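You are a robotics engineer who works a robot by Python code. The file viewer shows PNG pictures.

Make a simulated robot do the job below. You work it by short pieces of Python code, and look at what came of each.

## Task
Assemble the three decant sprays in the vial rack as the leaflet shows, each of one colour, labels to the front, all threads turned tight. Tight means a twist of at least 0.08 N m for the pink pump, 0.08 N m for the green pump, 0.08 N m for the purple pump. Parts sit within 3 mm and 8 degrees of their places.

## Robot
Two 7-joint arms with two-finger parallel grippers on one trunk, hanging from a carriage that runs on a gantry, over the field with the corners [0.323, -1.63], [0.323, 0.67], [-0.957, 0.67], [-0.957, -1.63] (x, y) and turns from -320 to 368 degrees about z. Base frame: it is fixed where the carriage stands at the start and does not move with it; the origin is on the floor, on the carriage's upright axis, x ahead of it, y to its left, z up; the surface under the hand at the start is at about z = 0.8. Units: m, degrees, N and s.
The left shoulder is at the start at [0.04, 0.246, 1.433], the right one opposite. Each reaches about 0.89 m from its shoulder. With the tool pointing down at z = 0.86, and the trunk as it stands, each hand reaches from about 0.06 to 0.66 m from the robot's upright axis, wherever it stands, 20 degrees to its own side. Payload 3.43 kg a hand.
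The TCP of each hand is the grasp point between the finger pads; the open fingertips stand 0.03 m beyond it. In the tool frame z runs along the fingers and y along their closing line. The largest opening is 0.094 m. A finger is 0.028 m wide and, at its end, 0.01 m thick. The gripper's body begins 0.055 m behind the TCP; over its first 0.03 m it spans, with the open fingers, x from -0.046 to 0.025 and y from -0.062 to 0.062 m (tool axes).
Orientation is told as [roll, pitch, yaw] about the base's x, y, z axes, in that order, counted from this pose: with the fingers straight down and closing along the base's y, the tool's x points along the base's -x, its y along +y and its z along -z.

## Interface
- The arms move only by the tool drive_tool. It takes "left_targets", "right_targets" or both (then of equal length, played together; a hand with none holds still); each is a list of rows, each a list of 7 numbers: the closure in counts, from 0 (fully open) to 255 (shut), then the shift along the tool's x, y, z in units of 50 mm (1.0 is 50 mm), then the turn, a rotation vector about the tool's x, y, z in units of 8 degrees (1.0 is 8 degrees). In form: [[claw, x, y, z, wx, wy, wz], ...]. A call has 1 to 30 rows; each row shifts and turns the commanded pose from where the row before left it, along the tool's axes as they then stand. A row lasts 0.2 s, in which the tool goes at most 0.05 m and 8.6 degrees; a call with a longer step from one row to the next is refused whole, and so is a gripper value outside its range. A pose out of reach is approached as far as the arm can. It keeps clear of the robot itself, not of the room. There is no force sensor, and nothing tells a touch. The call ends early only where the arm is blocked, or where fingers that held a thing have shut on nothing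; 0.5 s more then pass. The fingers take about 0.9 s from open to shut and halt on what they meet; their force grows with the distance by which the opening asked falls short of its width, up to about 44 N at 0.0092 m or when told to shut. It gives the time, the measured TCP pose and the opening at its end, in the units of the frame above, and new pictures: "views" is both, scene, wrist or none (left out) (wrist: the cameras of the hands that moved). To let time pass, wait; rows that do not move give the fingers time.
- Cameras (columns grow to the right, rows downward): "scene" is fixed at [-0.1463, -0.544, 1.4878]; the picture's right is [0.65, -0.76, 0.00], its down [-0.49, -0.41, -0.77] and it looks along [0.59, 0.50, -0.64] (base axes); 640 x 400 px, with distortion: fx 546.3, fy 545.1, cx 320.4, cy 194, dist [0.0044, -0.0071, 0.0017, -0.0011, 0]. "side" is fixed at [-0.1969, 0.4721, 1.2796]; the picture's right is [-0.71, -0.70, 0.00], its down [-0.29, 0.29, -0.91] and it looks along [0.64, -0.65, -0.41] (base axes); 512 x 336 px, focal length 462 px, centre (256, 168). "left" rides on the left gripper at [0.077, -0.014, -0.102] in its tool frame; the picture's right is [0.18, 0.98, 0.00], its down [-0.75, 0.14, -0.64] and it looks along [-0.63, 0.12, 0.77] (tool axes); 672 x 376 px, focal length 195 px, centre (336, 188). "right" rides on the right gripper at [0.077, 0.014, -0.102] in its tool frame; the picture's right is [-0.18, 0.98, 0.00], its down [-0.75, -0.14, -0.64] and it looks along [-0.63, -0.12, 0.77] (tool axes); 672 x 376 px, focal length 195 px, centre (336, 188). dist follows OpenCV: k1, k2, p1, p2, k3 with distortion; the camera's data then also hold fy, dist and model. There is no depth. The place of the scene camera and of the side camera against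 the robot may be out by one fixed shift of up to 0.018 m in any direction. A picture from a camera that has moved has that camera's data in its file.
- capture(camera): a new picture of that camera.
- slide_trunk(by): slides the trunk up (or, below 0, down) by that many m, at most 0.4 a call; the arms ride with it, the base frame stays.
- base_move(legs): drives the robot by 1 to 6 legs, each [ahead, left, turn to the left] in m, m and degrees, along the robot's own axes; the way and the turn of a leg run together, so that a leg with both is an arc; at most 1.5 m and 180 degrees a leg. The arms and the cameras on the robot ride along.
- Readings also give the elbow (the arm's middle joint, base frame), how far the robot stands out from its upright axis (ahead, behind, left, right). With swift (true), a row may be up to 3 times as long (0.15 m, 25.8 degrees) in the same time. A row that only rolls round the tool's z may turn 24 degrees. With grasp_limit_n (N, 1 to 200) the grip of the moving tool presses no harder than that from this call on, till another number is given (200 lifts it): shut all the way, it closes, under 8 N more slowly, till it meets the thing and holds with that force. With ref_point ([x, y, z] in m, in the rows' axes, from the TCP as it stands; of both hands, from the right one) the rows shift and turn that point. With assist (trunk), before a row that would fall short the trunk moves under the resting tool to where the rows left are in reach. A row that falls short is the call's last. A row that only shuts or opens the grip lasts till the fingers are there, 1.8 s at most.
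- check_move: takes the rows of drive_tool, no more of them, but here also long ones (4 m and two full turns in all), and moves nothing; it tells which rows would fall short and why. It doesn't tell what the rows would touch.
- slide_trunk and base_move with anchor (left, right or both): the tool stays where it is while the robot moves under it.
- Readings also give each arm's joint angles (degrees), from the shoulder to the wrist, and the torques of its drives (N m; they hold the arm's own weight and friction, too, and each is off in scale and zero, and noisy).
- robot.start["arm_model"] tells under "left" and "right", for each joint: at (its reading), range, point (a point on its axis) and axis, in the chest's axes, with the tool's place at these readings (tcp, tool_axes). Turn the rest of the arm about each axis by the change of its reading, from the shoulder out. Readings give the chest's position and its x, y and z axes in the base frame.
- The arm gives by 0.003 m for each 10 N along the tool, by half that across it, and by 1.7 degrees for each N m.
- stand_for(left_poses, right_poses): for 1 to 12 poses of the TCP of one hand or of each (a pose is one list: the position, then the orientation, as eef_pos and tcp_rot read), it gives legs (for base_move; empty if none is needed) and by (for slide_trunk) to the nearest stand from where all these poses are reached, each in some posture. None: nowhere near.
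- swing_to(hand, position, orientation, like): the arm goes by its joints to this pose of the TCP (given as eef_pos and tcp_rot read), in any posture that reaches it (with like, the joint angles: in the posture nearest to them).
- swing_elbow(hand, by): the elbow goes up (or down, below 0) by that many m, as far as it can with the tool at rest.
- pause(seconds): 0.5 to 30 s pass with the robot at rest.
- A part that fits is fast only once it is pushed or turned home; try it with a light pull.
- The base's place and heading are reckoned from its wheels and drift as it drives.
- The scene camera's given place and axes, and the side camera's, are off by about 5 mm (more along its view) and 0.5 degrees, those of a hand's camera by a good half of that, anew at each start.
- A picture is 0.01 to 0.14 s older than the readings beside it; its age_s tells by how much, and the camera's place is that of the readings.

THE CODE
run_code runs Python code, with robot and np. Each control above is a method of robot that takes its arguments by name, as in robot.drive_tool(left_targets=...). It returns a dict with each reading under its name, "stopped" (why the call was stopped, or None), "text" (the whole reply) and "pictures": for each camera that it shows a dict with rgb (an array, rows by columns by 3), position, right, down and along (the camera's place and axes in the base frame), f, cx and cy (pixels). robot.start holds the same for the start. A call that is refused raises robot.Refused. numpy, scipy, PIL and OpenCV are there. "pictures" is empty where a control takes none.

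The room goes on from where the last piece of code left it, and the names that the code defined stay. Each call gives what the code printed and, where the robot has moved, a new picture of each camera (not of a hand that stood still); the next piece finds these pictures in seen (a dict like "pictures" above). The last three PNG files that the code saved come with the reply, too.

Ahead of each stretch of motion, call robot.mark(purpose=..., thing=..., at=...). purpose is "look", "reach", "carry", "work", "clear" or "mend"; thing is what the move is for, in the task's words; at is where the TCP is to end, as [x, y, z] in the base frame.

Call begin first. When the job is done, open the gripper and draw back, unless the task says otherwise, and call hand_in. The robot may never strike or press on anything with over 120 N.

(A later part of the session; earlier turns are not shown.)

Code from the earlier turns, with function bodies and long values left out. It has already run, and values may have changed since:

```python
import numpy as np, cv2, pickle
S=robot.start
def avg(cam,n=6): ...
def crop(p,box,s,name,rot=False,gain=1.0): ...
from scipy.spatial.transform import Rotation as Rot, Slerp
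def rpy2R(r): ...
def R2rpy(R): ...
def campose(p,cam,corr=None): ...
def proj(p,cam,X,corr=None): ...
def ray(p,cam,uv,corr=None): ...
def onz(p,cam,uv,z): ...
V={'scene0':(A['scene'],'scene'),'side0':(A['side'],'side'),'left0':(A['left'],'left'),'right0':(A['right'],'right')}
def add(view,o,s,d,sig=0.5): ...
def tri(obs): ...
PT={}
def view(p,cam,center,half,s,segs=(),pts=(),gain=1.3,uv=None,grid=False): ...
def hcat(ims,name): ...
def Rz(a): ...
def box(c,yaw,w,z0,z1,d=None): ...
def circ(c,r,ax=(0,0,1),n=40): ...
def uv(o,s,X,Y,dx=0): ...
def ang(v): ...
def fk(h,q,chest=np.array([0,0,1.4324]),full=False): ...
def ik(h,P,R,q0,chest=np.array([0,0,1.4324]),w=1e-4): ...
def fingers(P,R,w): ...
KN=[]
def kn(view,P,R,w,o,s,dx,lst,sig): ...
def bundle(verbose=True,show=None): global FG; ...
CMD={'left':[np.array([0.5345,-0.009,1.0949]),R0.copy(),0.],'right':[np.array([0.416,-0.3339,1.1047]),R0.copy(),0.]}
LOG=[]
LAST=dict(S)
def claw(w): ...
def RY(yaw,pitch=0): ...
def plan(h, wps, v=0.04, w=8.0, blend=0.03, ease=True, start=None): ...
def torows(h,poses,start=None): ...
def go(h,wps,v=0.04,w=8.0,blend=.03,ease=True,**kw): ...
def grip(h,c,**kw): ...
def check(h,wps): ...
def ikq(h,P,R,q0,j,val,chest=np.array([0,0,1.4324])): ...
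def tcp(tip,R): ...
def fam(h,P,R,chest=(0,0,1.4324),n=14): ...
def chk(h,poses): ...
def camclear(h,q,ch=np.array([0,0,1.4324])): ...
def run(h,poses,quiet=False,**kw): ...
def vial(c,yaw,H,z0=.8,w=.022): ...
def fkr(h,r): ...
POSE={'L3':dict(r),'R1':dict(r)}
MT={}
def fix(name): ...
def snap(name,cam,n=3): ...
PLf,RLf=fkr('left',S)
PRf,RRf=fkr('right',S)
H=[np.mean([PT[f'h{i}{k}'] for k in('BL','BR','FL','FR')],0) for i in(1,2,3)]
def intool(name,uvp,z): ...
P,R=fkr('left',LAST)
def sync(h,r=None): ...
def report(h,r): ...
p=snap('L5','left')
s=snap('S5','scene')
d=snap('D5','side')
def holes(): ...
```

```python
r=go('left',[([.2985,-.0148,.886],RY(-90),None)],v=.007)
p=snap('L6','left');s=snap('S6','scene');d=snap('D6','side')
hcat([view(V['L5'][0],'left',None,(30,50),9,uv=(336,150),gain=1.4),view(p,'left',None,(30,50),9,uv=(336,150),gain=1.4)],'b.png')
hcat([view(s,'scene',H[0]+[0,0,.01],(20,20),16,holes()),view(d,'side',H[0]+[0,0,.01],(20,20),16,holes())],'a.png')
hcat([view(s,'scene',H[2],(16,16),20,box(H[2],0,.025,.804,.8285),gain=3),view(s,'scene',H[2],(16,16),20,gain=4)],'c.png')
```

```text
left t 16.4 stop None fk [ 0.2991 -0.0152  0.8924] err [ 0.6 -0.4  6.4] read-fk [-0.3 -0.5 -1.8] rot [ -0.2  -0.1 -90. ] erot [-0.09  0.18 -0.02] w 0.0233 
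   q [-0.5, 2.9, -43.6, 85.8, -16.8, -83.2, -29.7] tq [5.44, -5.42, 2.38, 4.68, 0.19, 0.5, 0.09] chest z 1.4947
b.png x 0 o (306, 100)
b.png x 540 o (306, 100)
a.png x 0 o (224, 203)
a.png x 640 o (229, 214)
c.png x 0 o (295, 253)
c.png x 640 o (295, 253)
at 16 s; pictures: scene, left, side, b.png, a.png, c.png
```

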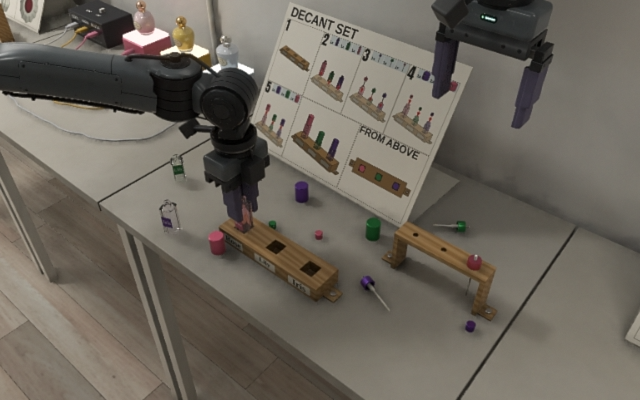

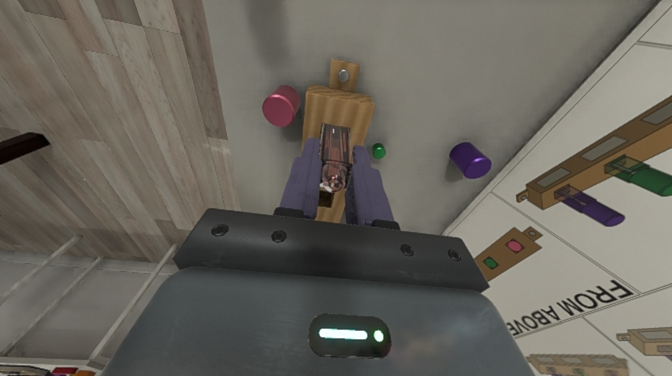

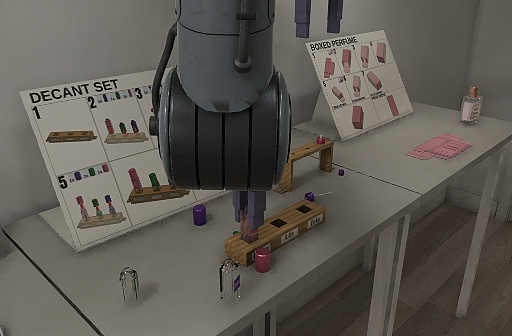

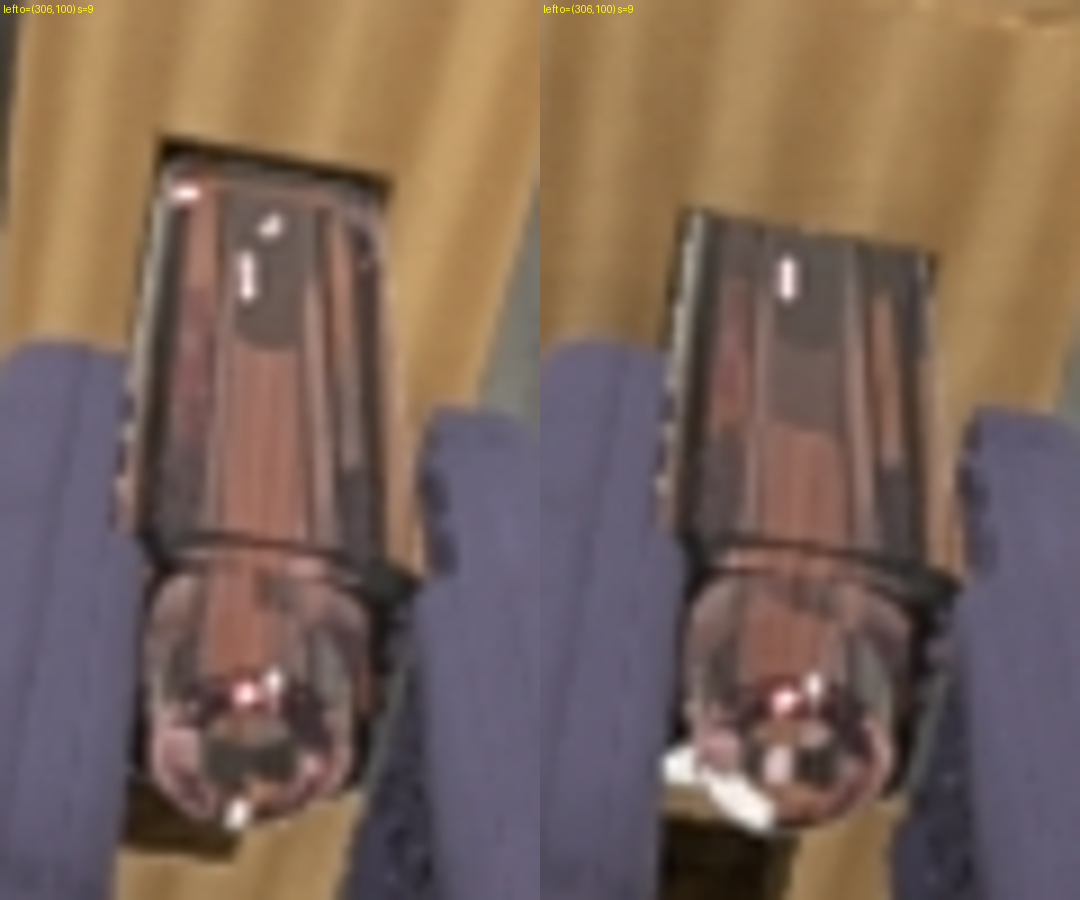

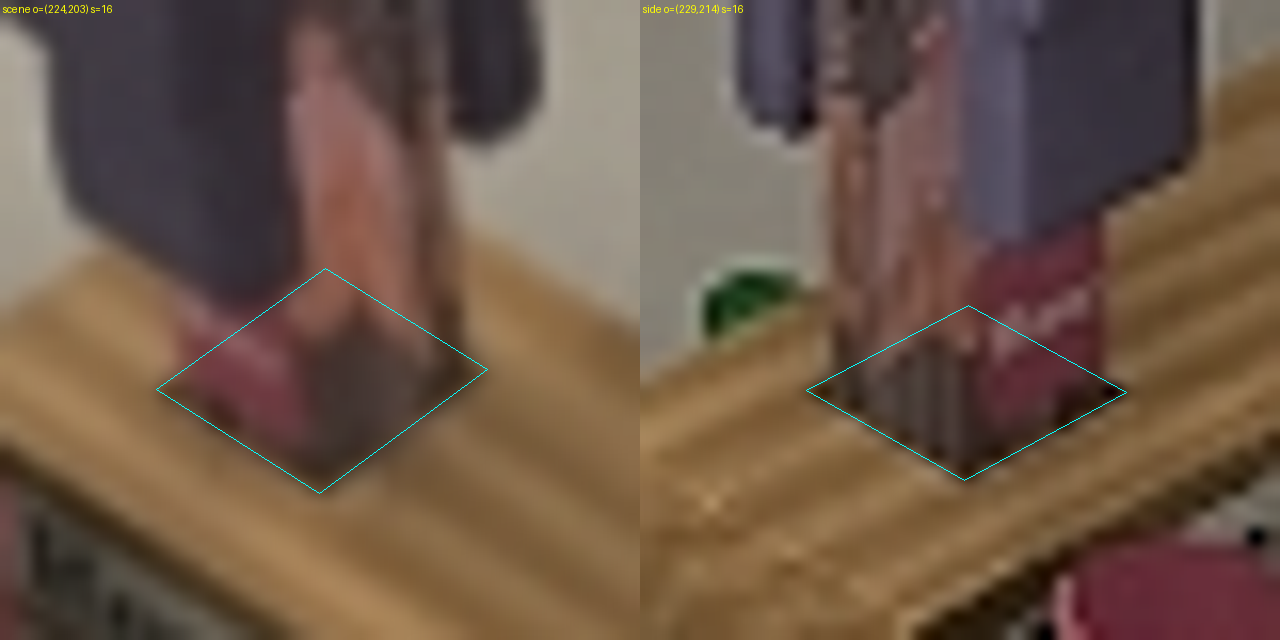

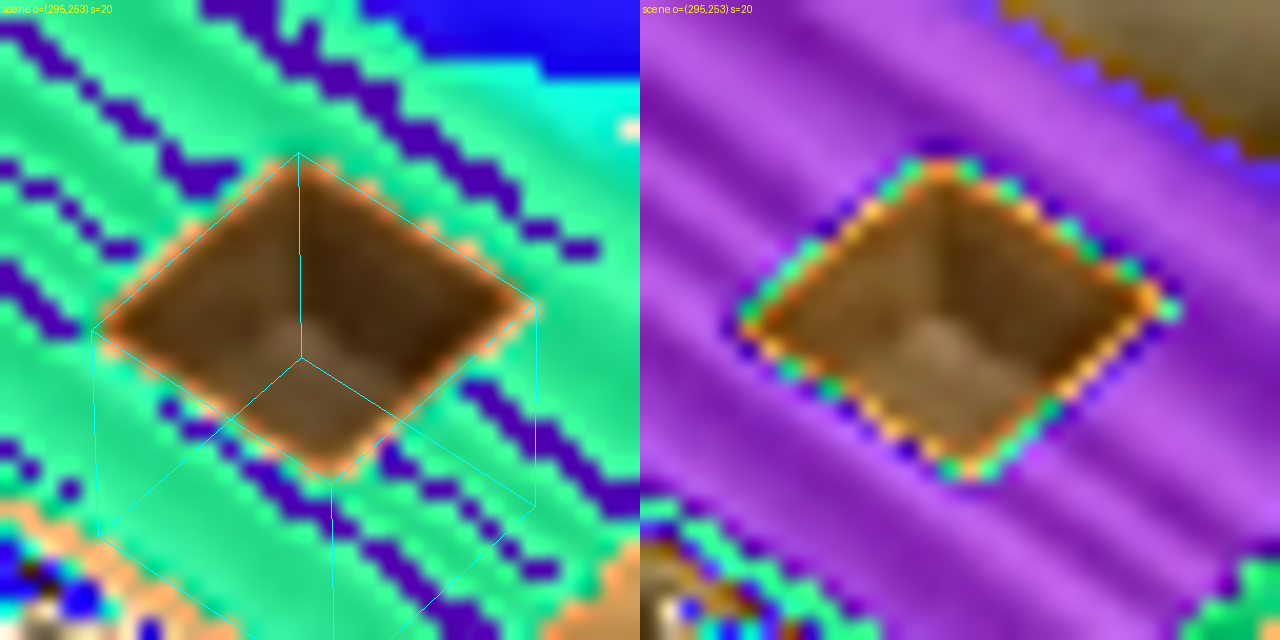

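```python
print(LAST['chest position'],LAST['robot x, y, heading'])
robot.mark(purpose='clear',thing='pink vial',at=[.2985,-.0148,.94])
r=run('left',[(np.array([.2985,-.0148,.8915]),RY(-90),255),(np.array([.2985,-.0148,.8915]),RY(-90),claw(.04))])
vg=PT['vG'].copy()
robot.mark(purpose='reach',thing='green vial',at=[float(vg[0]),float(vg[1]),.859])
r=go('left',[([.2985,-.0148,.955],RY(-90),None),([vg[0],vg[1],.935],RY(-34),None),([vg[0],vg[1],.90],RY(-34),None)],blend=.022)
p=snap('L7','left');s=snap('S7','scene');d=snap('D7','side')
P,R=fkr('left',r)
hcat([view(p,'left',None,(45,40),12,vial(vg,56,.059,w=.023)+fingers(P,R,r['left_gripper_width']),uv=(336,140),gain=1.4)],'b.png')
hcat([view(s,'scene',H[0]+[0,0,.03],(20,30),14),view(d,'side',H[0]+[0,0,.03],(20,30),14)],'a.png')
```

```text
[-0.0006, 0.0008, 1.4947] [-0.0024, -0.0024, 0.3]
left t 17.5 stop None fk [ 0.2981 -0.015   0.8921] err [-0.4 -0.2  0.6] read-fk [ 0.7 -0.4 -1.4] rot [  0.1  -0.  -90. ] erot [-0.   -0.08 -0.04] w 0.0407 
   q [-0.5, 3.3, -44.1, 86.1, -16.6, -83.1, -29.4] tq [6.86, -6.95, 1.93, 10.3, -0.02, -0.47, 0.15] chest z 1.4944
left t 20.0 stop None fk [0.3332 0.2037 0.9008] err [ 1.1 -0.8  0.8] read-fk [ 1.2 -1.  -1. ] rot [  0.1  -0.2 -34.1] erot [-0.05 -0.19 -0.06] w 0.0407 
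   q [-15.2, 2.5, -7.3, 99.4, -4.7, -83.8, -21.7] tq [4.43, -1.03, 1.7, 9.82, 0.06, -0.41, 0.14] chest z 1.4945
b.png x 0 o (291, 100)
a.png x 0 o (223, 184)
a.png x 560 o (229, 194)
at 20 s; pictures: scene, left, side, b.png, a.png
```

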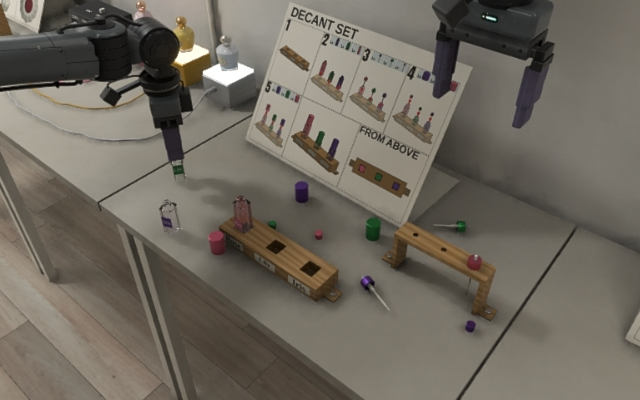

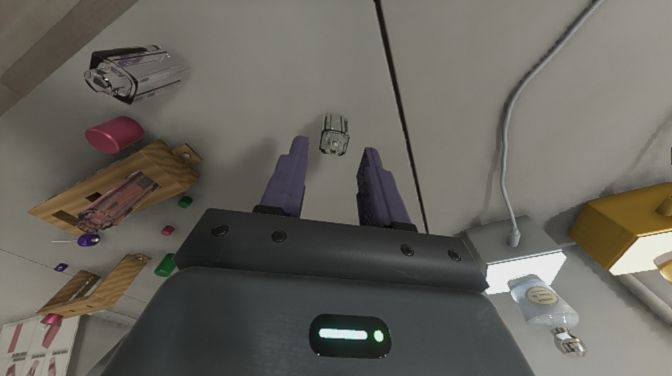

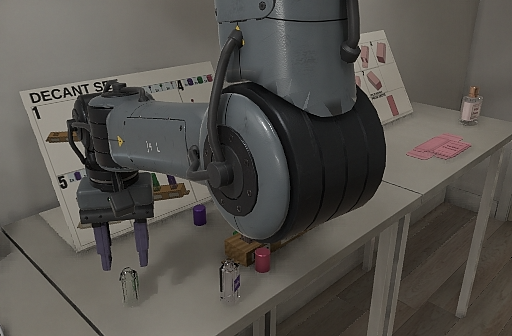

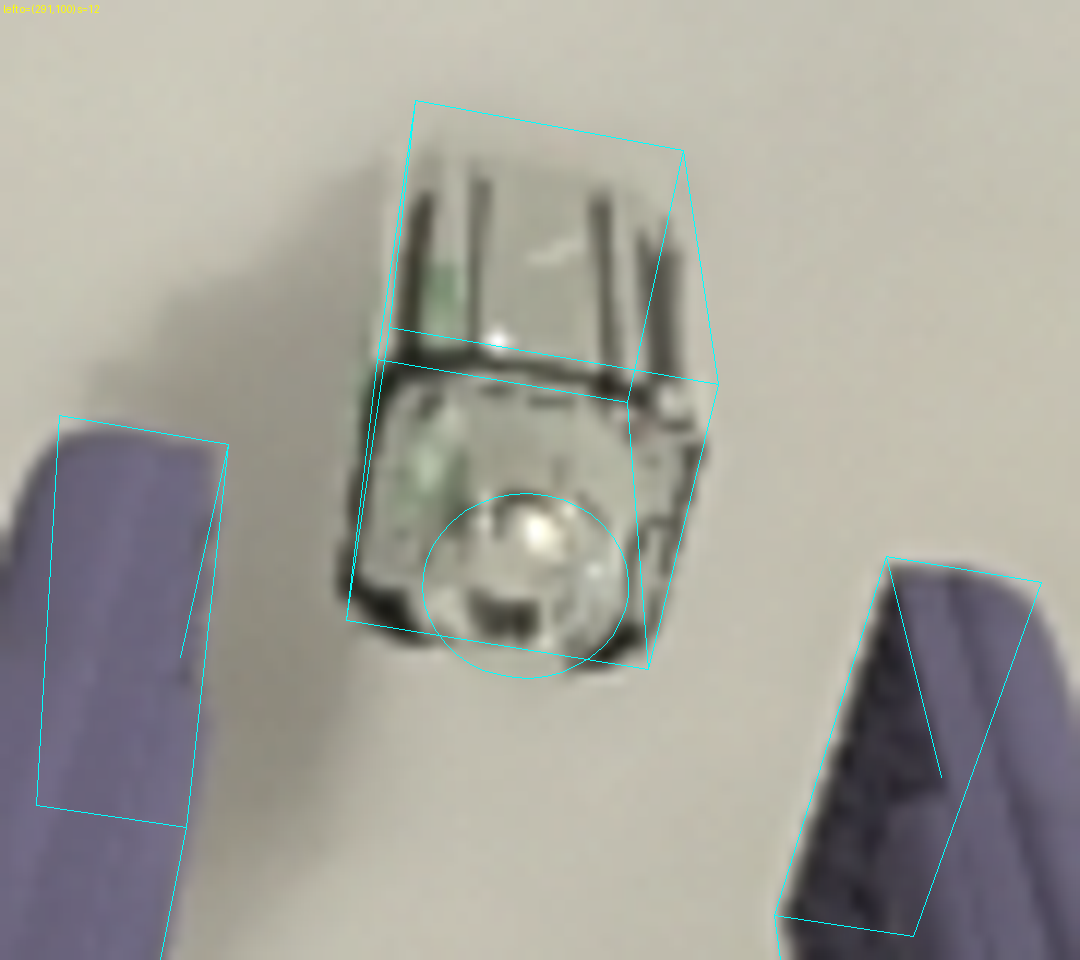

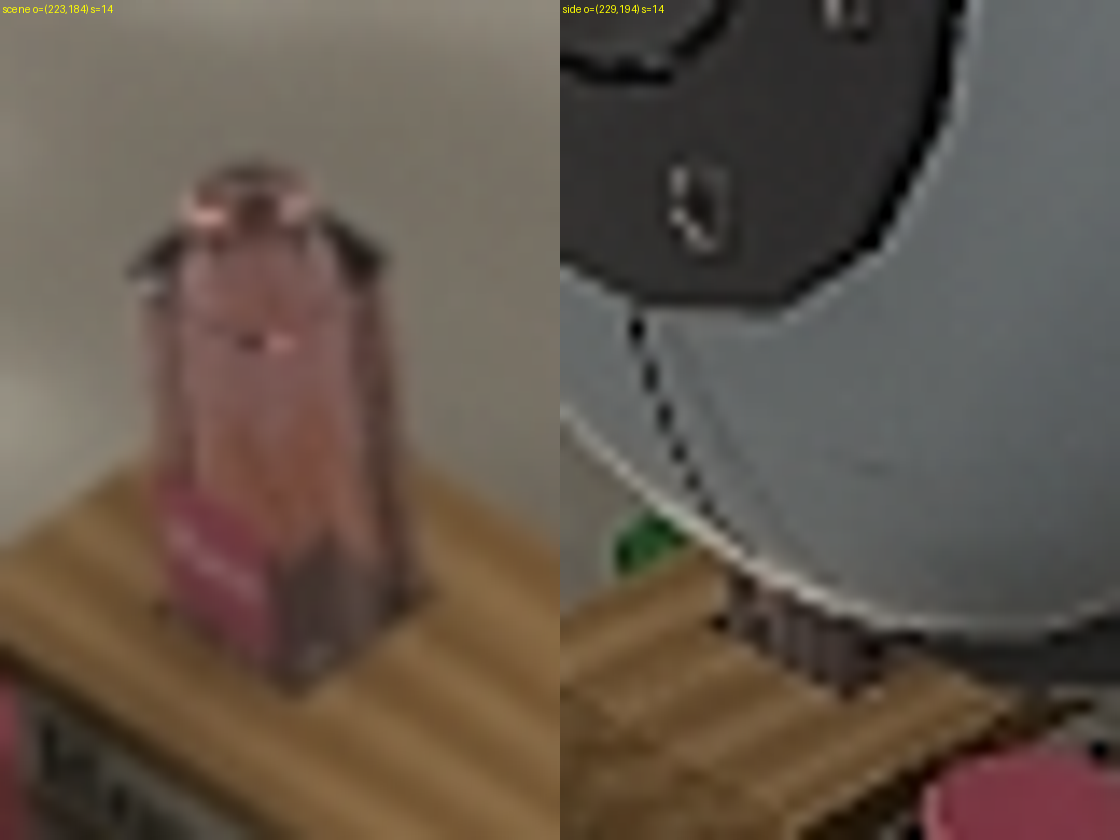

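```python
def trim(h,k=.75):
    P,R=fkr(h,LAST);CMD[h][0]=CMD[h][0]+k*(P-CMD[h][0])
    CMD[h][1]=Rot.from_rotvec(.5*Rot.from_matrix(R@CMD[h][1].T).as_rotvec()).as_matrix()@CMD[h][1]
trim('left')
ps=plan('left',[([vg[0],vg[1],.859],RY(-34),claw(.036))],v=.02)
r=run('left',ps+[(ps[-1][0],ps[-1][1],255)],grasp_limit_n=15)
zg=fkr('left',r)[0][2]
assert .02<r['left_gripper_width']<.0255
robot.mark(purpose='carry',thing='green vial',at=[.2985,-.0903,.869])
r=go('left',[([vg[0],vg[1],.905],None,None),([.315,.04,.968],RY(-70),None),([.2985,-.0903,.968],RY(-90),None),([.2985,-.0903,zg+.036],RY(-90),None)],blend=.025)
p=snap('L8','left');s=snap('S8','scene');d=snap('D8','side')
P,R=fkr('left',r)
hcat([view(p,'left',None,(30,40),12,uv=(336,145),gain=1.4),view(p,'left',None,(30,40),12,holes()+vial(P,0,.059,z0=P[2]-(zg-.8),w=.023),uv=(336,145),gain=1.4)],'b.png')
hcat([view(s,'scene',H[1]+[0,0,.01],(20,20),16,holes()),view(d,'side',H[1]+[0,0,.01],(20,20),16,holes())],'a.png')
```

```text
left t 22.5 stop None fk [0.3319 0.2045 0.8588] err [-0.2  0.  -0.2] read-fk [ 0.5 -1.  -0.8] rot [  0.1  -0.1 -34.1] erot [ 0.02 -0.08 -0.06] w 0.0233 
   q [-13.5, 3.0, -8.1, 91.2, -4.4, -77.3, -21.2] tq [5.71, -1.78, 1.69, 9.6, 0.0, -0.47, 0.11] chest z 1.4945
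left t 25.4 stop None fk [ 0.2976 -0.0904  0.8955] err [-0.9 -0.1  0.6] read-fk [ 0.4 -0.2 -1.1] rot [  0.1   0.1 -90.3] erot [ 0.12 -0.11 -0.26] w 0.0232 
   q [6.1, -4.3, -51.8, 75.6, -15.4, -82.5, -23.1] tq [7.47, -10.56, 2.58, 10.38, -0.11, -0.39, 0.06] chest z 1.4945
b.png x 0 o (306, 105)
b.png x 720 o (306, 105)
a.png x 0 o (256, 223)
a.png x 640 o (259, 198)
at 25 s; pictures: scene, left, side, b.png, a.png
```

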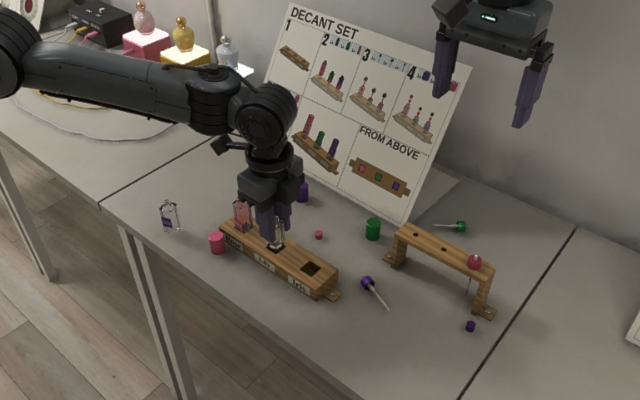

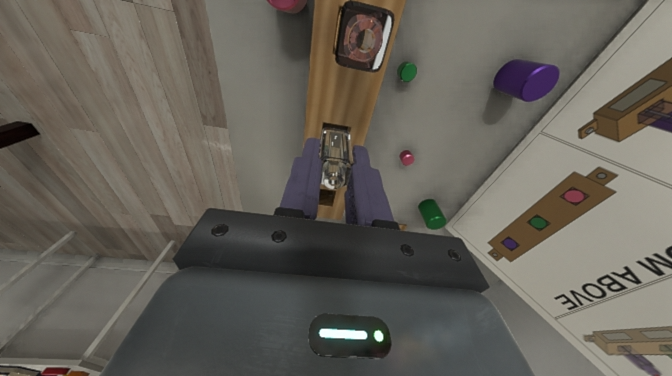

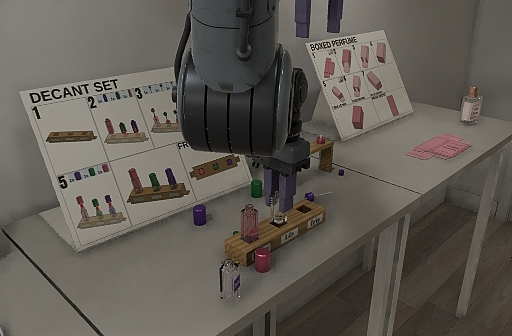

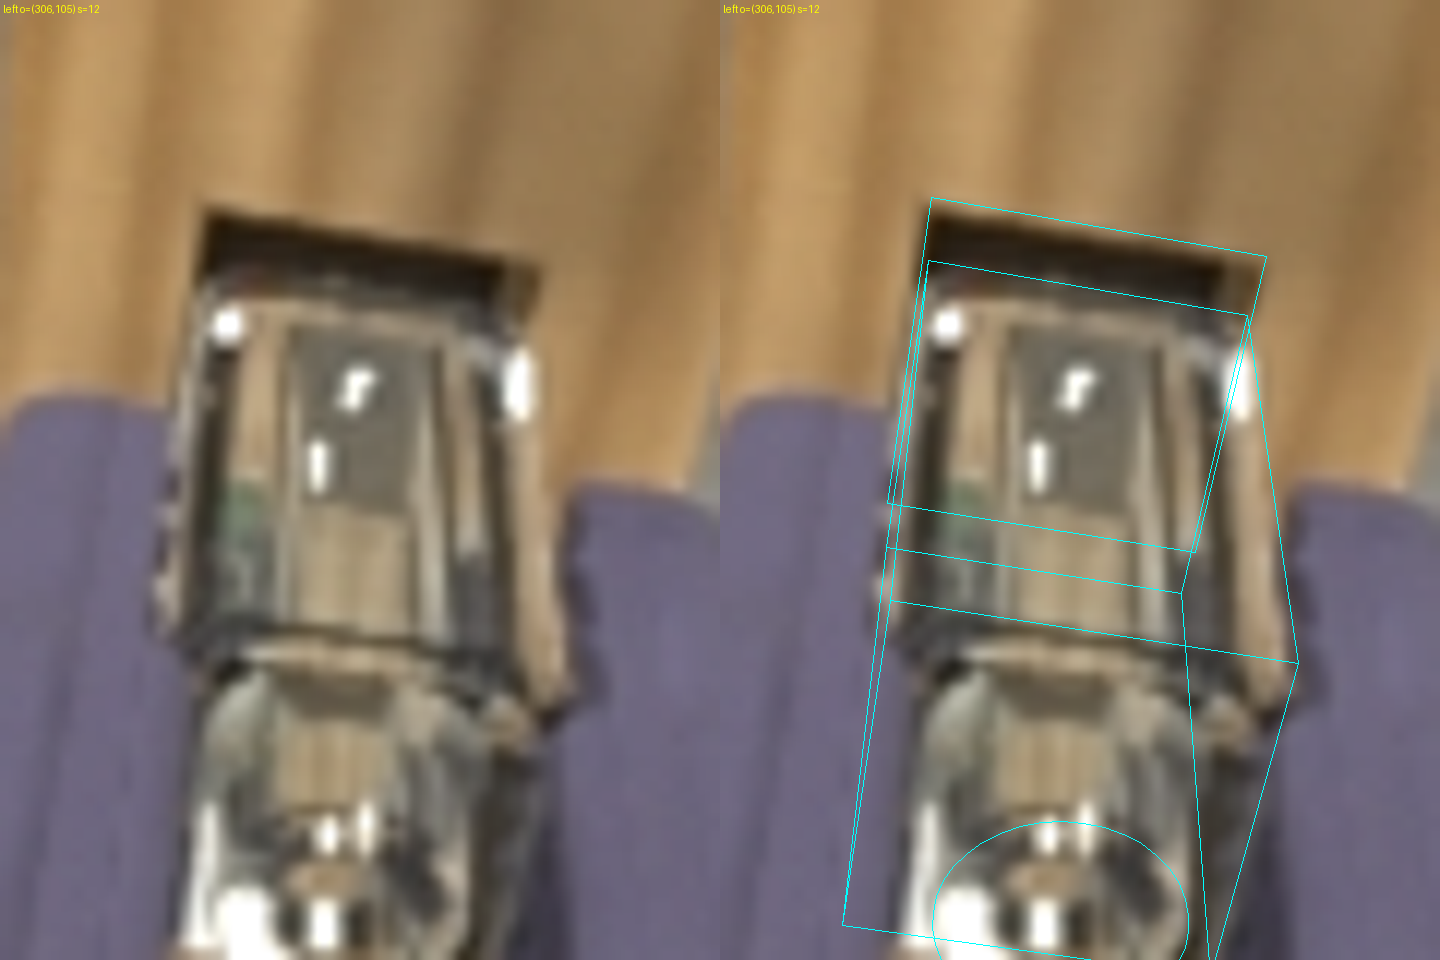

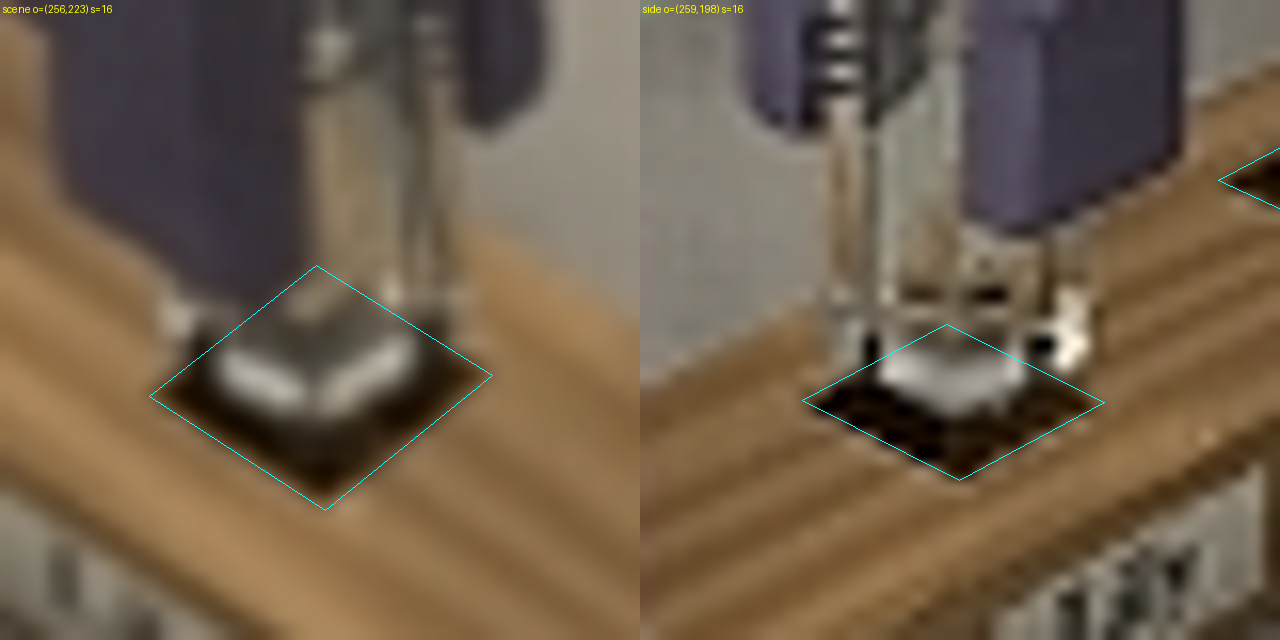

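```python
trim('left')
r=go('left',[([.2983,-.0902,zg+.029],RY(-90),None),([.2983,-.0902,zg+.009],RY(-90),None)],v=.008,blend=.003)
p=snap('L9','left')
hcat([view(p,'left',None,(30,40),12,uv=(336,145),gain=1.4)],'b.png')
p=V['L8'][0]
hcat([view(p,'left',None,(130,90),6,pts=[PT[k] for k in PT],uv=(440,90),gain=1.3)],'a.png')
hcat([view(p,'left',None,(140,45),6,pts=[PT[k] for k in PT],uv=(450,215),gain=1.3)],'c.png')
```

```text
left t 26.6 stop None fk [ 0.2988 -0.0895  0.8691] err [0.5 0.7 1.2] read-fk [-1.  -0.6 -1.4] rot [  0.1   0.2 -90.3] erot [ 0.17 -0.08 -0.26] w 0.0232 
   q [7.6, -4.8, -53.0, 69.7, -14.5, -77.8, -23.0] tq [7.73, -9.97, 2.22, 7.66, 0.02, 0.02, 0.1] chest z 1.4946
b.png x 0 o (306, 105)
a.png x 0 o (310, 0)
c.png x 0 o (310, 170)
at 27 s; pictures: scene, left, side, b.png, a.png, c.png
```

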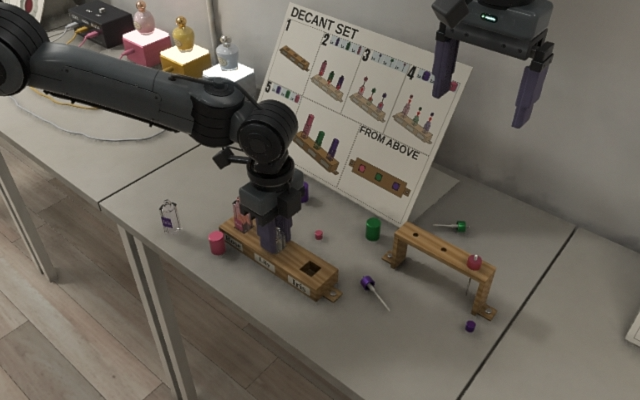

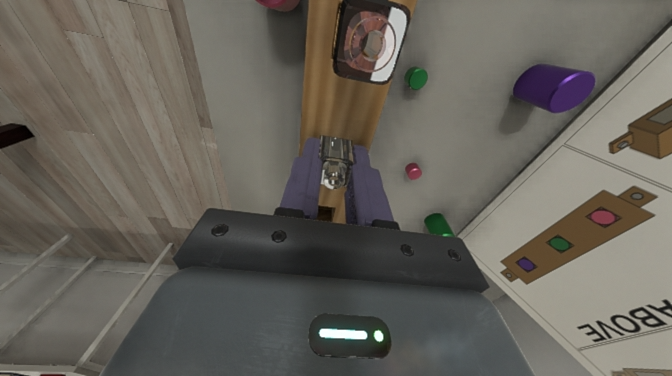

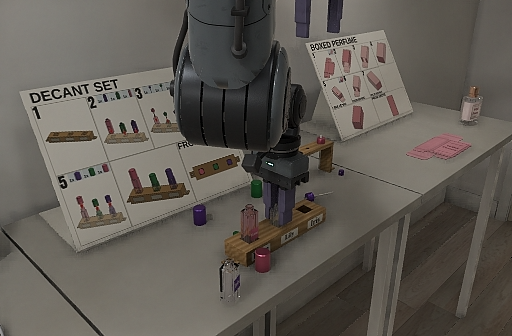

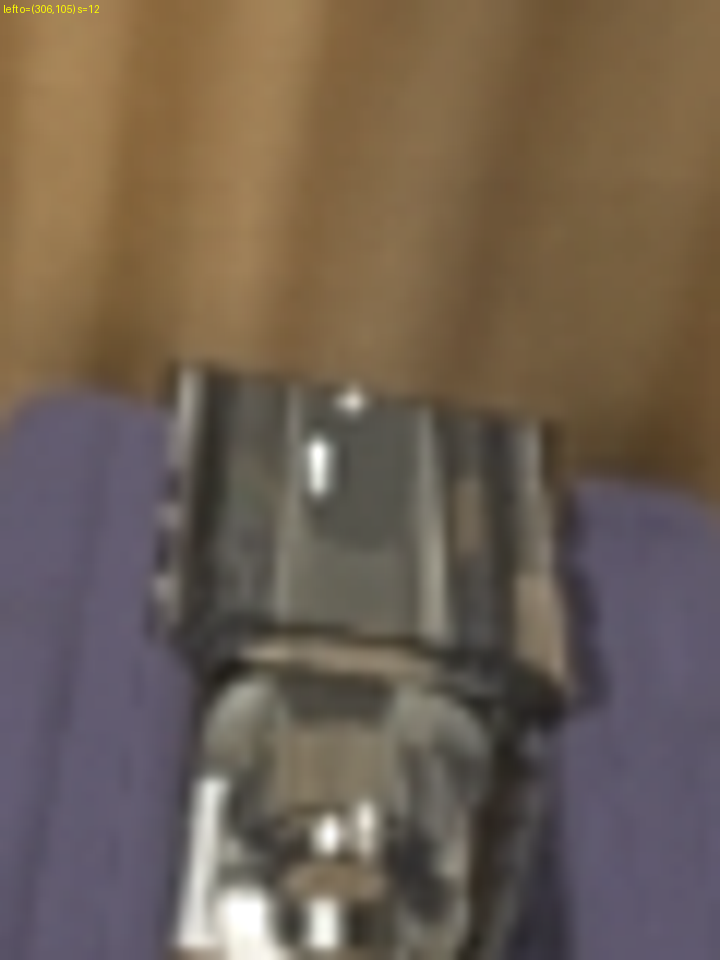

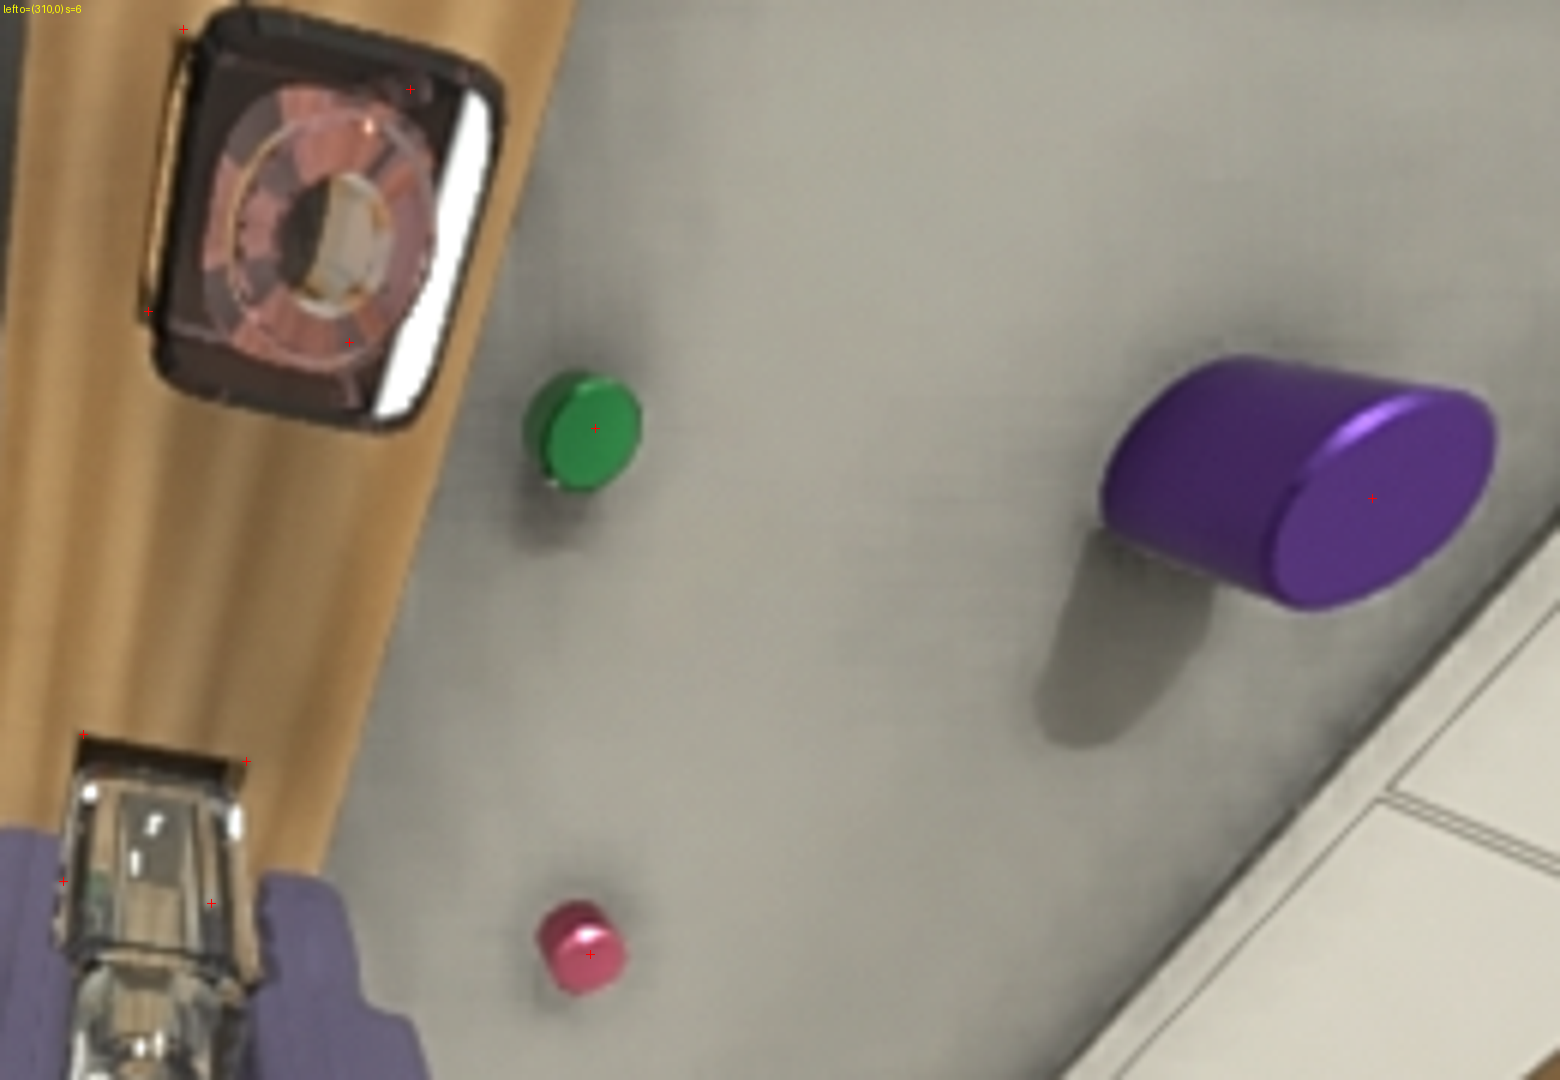

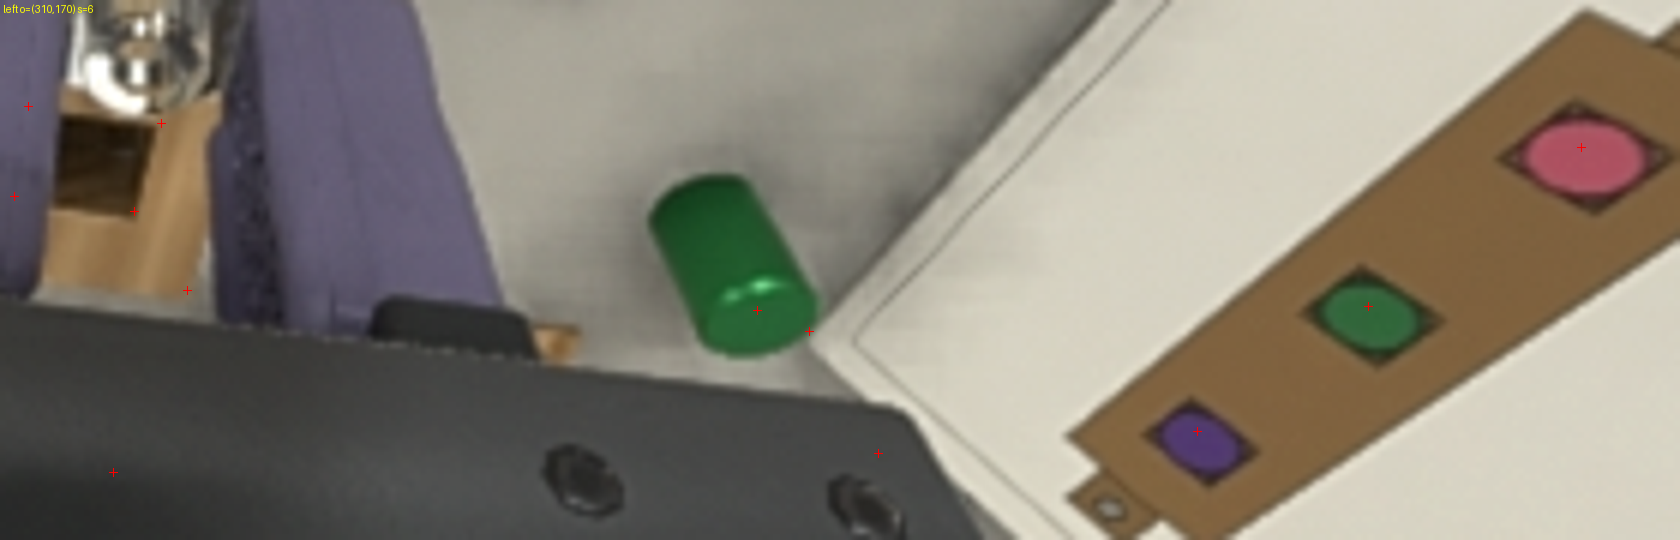

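```python
add('L8',(310,0),6,dict(butG=(593,431),butP=(588,958),capU=(1376,498),nP=(335,246)),.4)
add('L8',(306,105),12,dict(h2FL=(204,204),h2BL=(543,266)),.25)
add('L8',(310,170),6,dict(capG=(758,316),lP=(1586,157),lG=(1371,317),lU=(1202,442),lBR=(808,343),h3BL=(155,125),h3BR=(135,218),rBR=(190,298)),.4)
bundle(show=['v','h','but','cap'])
robot.mark(purpose='clear',thing='green vial',at=[.2983,-.0902,.95])
r=run('left',[(CMD['left'][0],CMD['left'][1],claw(.04))],quiet=True)
vu=PT['vU'].copy()
robot.mark(purpose='reach',thing='purple vial',at=[float(vu[0]),float(vu[1]),.869])
r=go('left',[([.2983,-.0902,.955],RY(-90),None),([vu[0],vu[1],.945],RY(-70),None),([vu[0],vu[1],.912],RY(-70),None)],blend=.022)
p=snap('L10','left');s=snap('S10','scene');d=snap('D10','side')
P,R=fkr('left',r)
hcat([view(p,'left',None,(45,40),12,vial(vu,20,.072,w=.023)+fingers(P,R,r['left_gripper_width']),uv=(336,140),gain=1.4)],'b.png')
hcat([view(p,'left',None,(90,50),8,pts=[PT[k] for k in PT],uv=(400,200),gain=1.3)],'a.png')
hcat([view(V['L9'][0],'left',None,(140,95),5,pts=[PT[k] for k in PT],uv=(460,95),gain=1.3)],'c.png')
```

```text
scene0 rms 0.23  []
side0 rms 0.17  []
right0 rms 0.3 [-0.7 -0.   0.2] [('capG', [1.3, 0.1])]
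left0 rms 0.21 [0.  0.1 0.2] []
L1 rms 0.34 [-0.3 -0.   0.1] []
L4 rms 0.17 [ 0.4 -0.2  0.2] []
R1 rms 0.1 [ 0.7  0.1 -0. ] []
L8 rms 0.16 [ 0.3  0.1 -0.8] []
fingers [[-1.5, 0.1], [0.4, -0.1], [0.2, -0.4], [-0.4, 0.3], [0.1, -0.3], [0.0, 0.2], [-0.1, 0.4], [-0.1, -0.4], [0.4, -0.0], [0.7, 0.2], [-0.6, -0.4], [-0.9, 0.0], [-0.7, 0.9], [-0.0, 0.0], [0.1, -0.5], [0.2, 0.3]] [0.0135 0.0005 0.0299]
scene [9.3845 9.4695 5.3937] [-0.4309  0.3437  0.215 ]
side [1.4337 7.0809 3.2162] [ 0.2417 -0.1734 -0.4947]
left [ 1.215  -0.8547  0.8937] [ 0.2912 -0.065   0.1945]
right [-0.9215  0.0867  1.2542] [-0.1424  0.1449  0.21  ]
butG [ 0.35   -0.0304  0.8101]
butP [ 0.3843 -0.1103  0.8095]
butU [ 0.3801 -0.4063  0.8105]
capG [ 0.4469 -0.1811  0.8314]
capP [0.25   0.0023 0.8321]
capU [ 0.4434 -0.018   0.8314]
h1BL [ 0.3109 -0.0024  0.8286]
h1BR [ 0.3109 -0.0254  0.8281]
h1FL [ 0.2858 -0.0021  0.8287]
h1FR [ 0.2865 -0.0266  0.8286]
h2BL [ 0.3108 -0.0777  0.8287]
h2BR [ 0.31   -0.1018  0.8291]
h2FL [ 0.2856 -0.0774  0.8291]
h2FR [ 0.2862 -0.1019  0.8293]
h3BL [ 0.3109 -0.1535  0.8282]
h3BR [ 0.3106 -0.1771  0.8292]
h3FL [ 0.2862 -0.1529  0.8293]
h3FR [ 0.2862 -0.1767  0.8292]
vG [0.332  0.2043 0.8574]
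vP [0.3825 0.219  0.883 ]
vU [0.2297 0.0955 0.8702]
left t 29.7 stop None fk [0.2291 0.0967 0.9108] err [-0.6  1.2 -1.2] read-fk [ 1.2  1.5 -0.7] rot [ -0.1  -0.3 -70.3] erot [-0.31  0.04 -0.3 ] w 0.0405 
   q [-19.5, 15.1, -33.0, 107.9, -14.0, -83.1, -20.5] tq [2.56, -2.01, 2.07, 9.94, 0.06, -0.41, 0.17] chest z 1.4945
b.png x 0 o (291, 100)
a.png x 0 o (310, 150)
c.png x 0 o (320, 0)
at 30 s; pictures: scene, left, side, b.png, a.png, c.png
```

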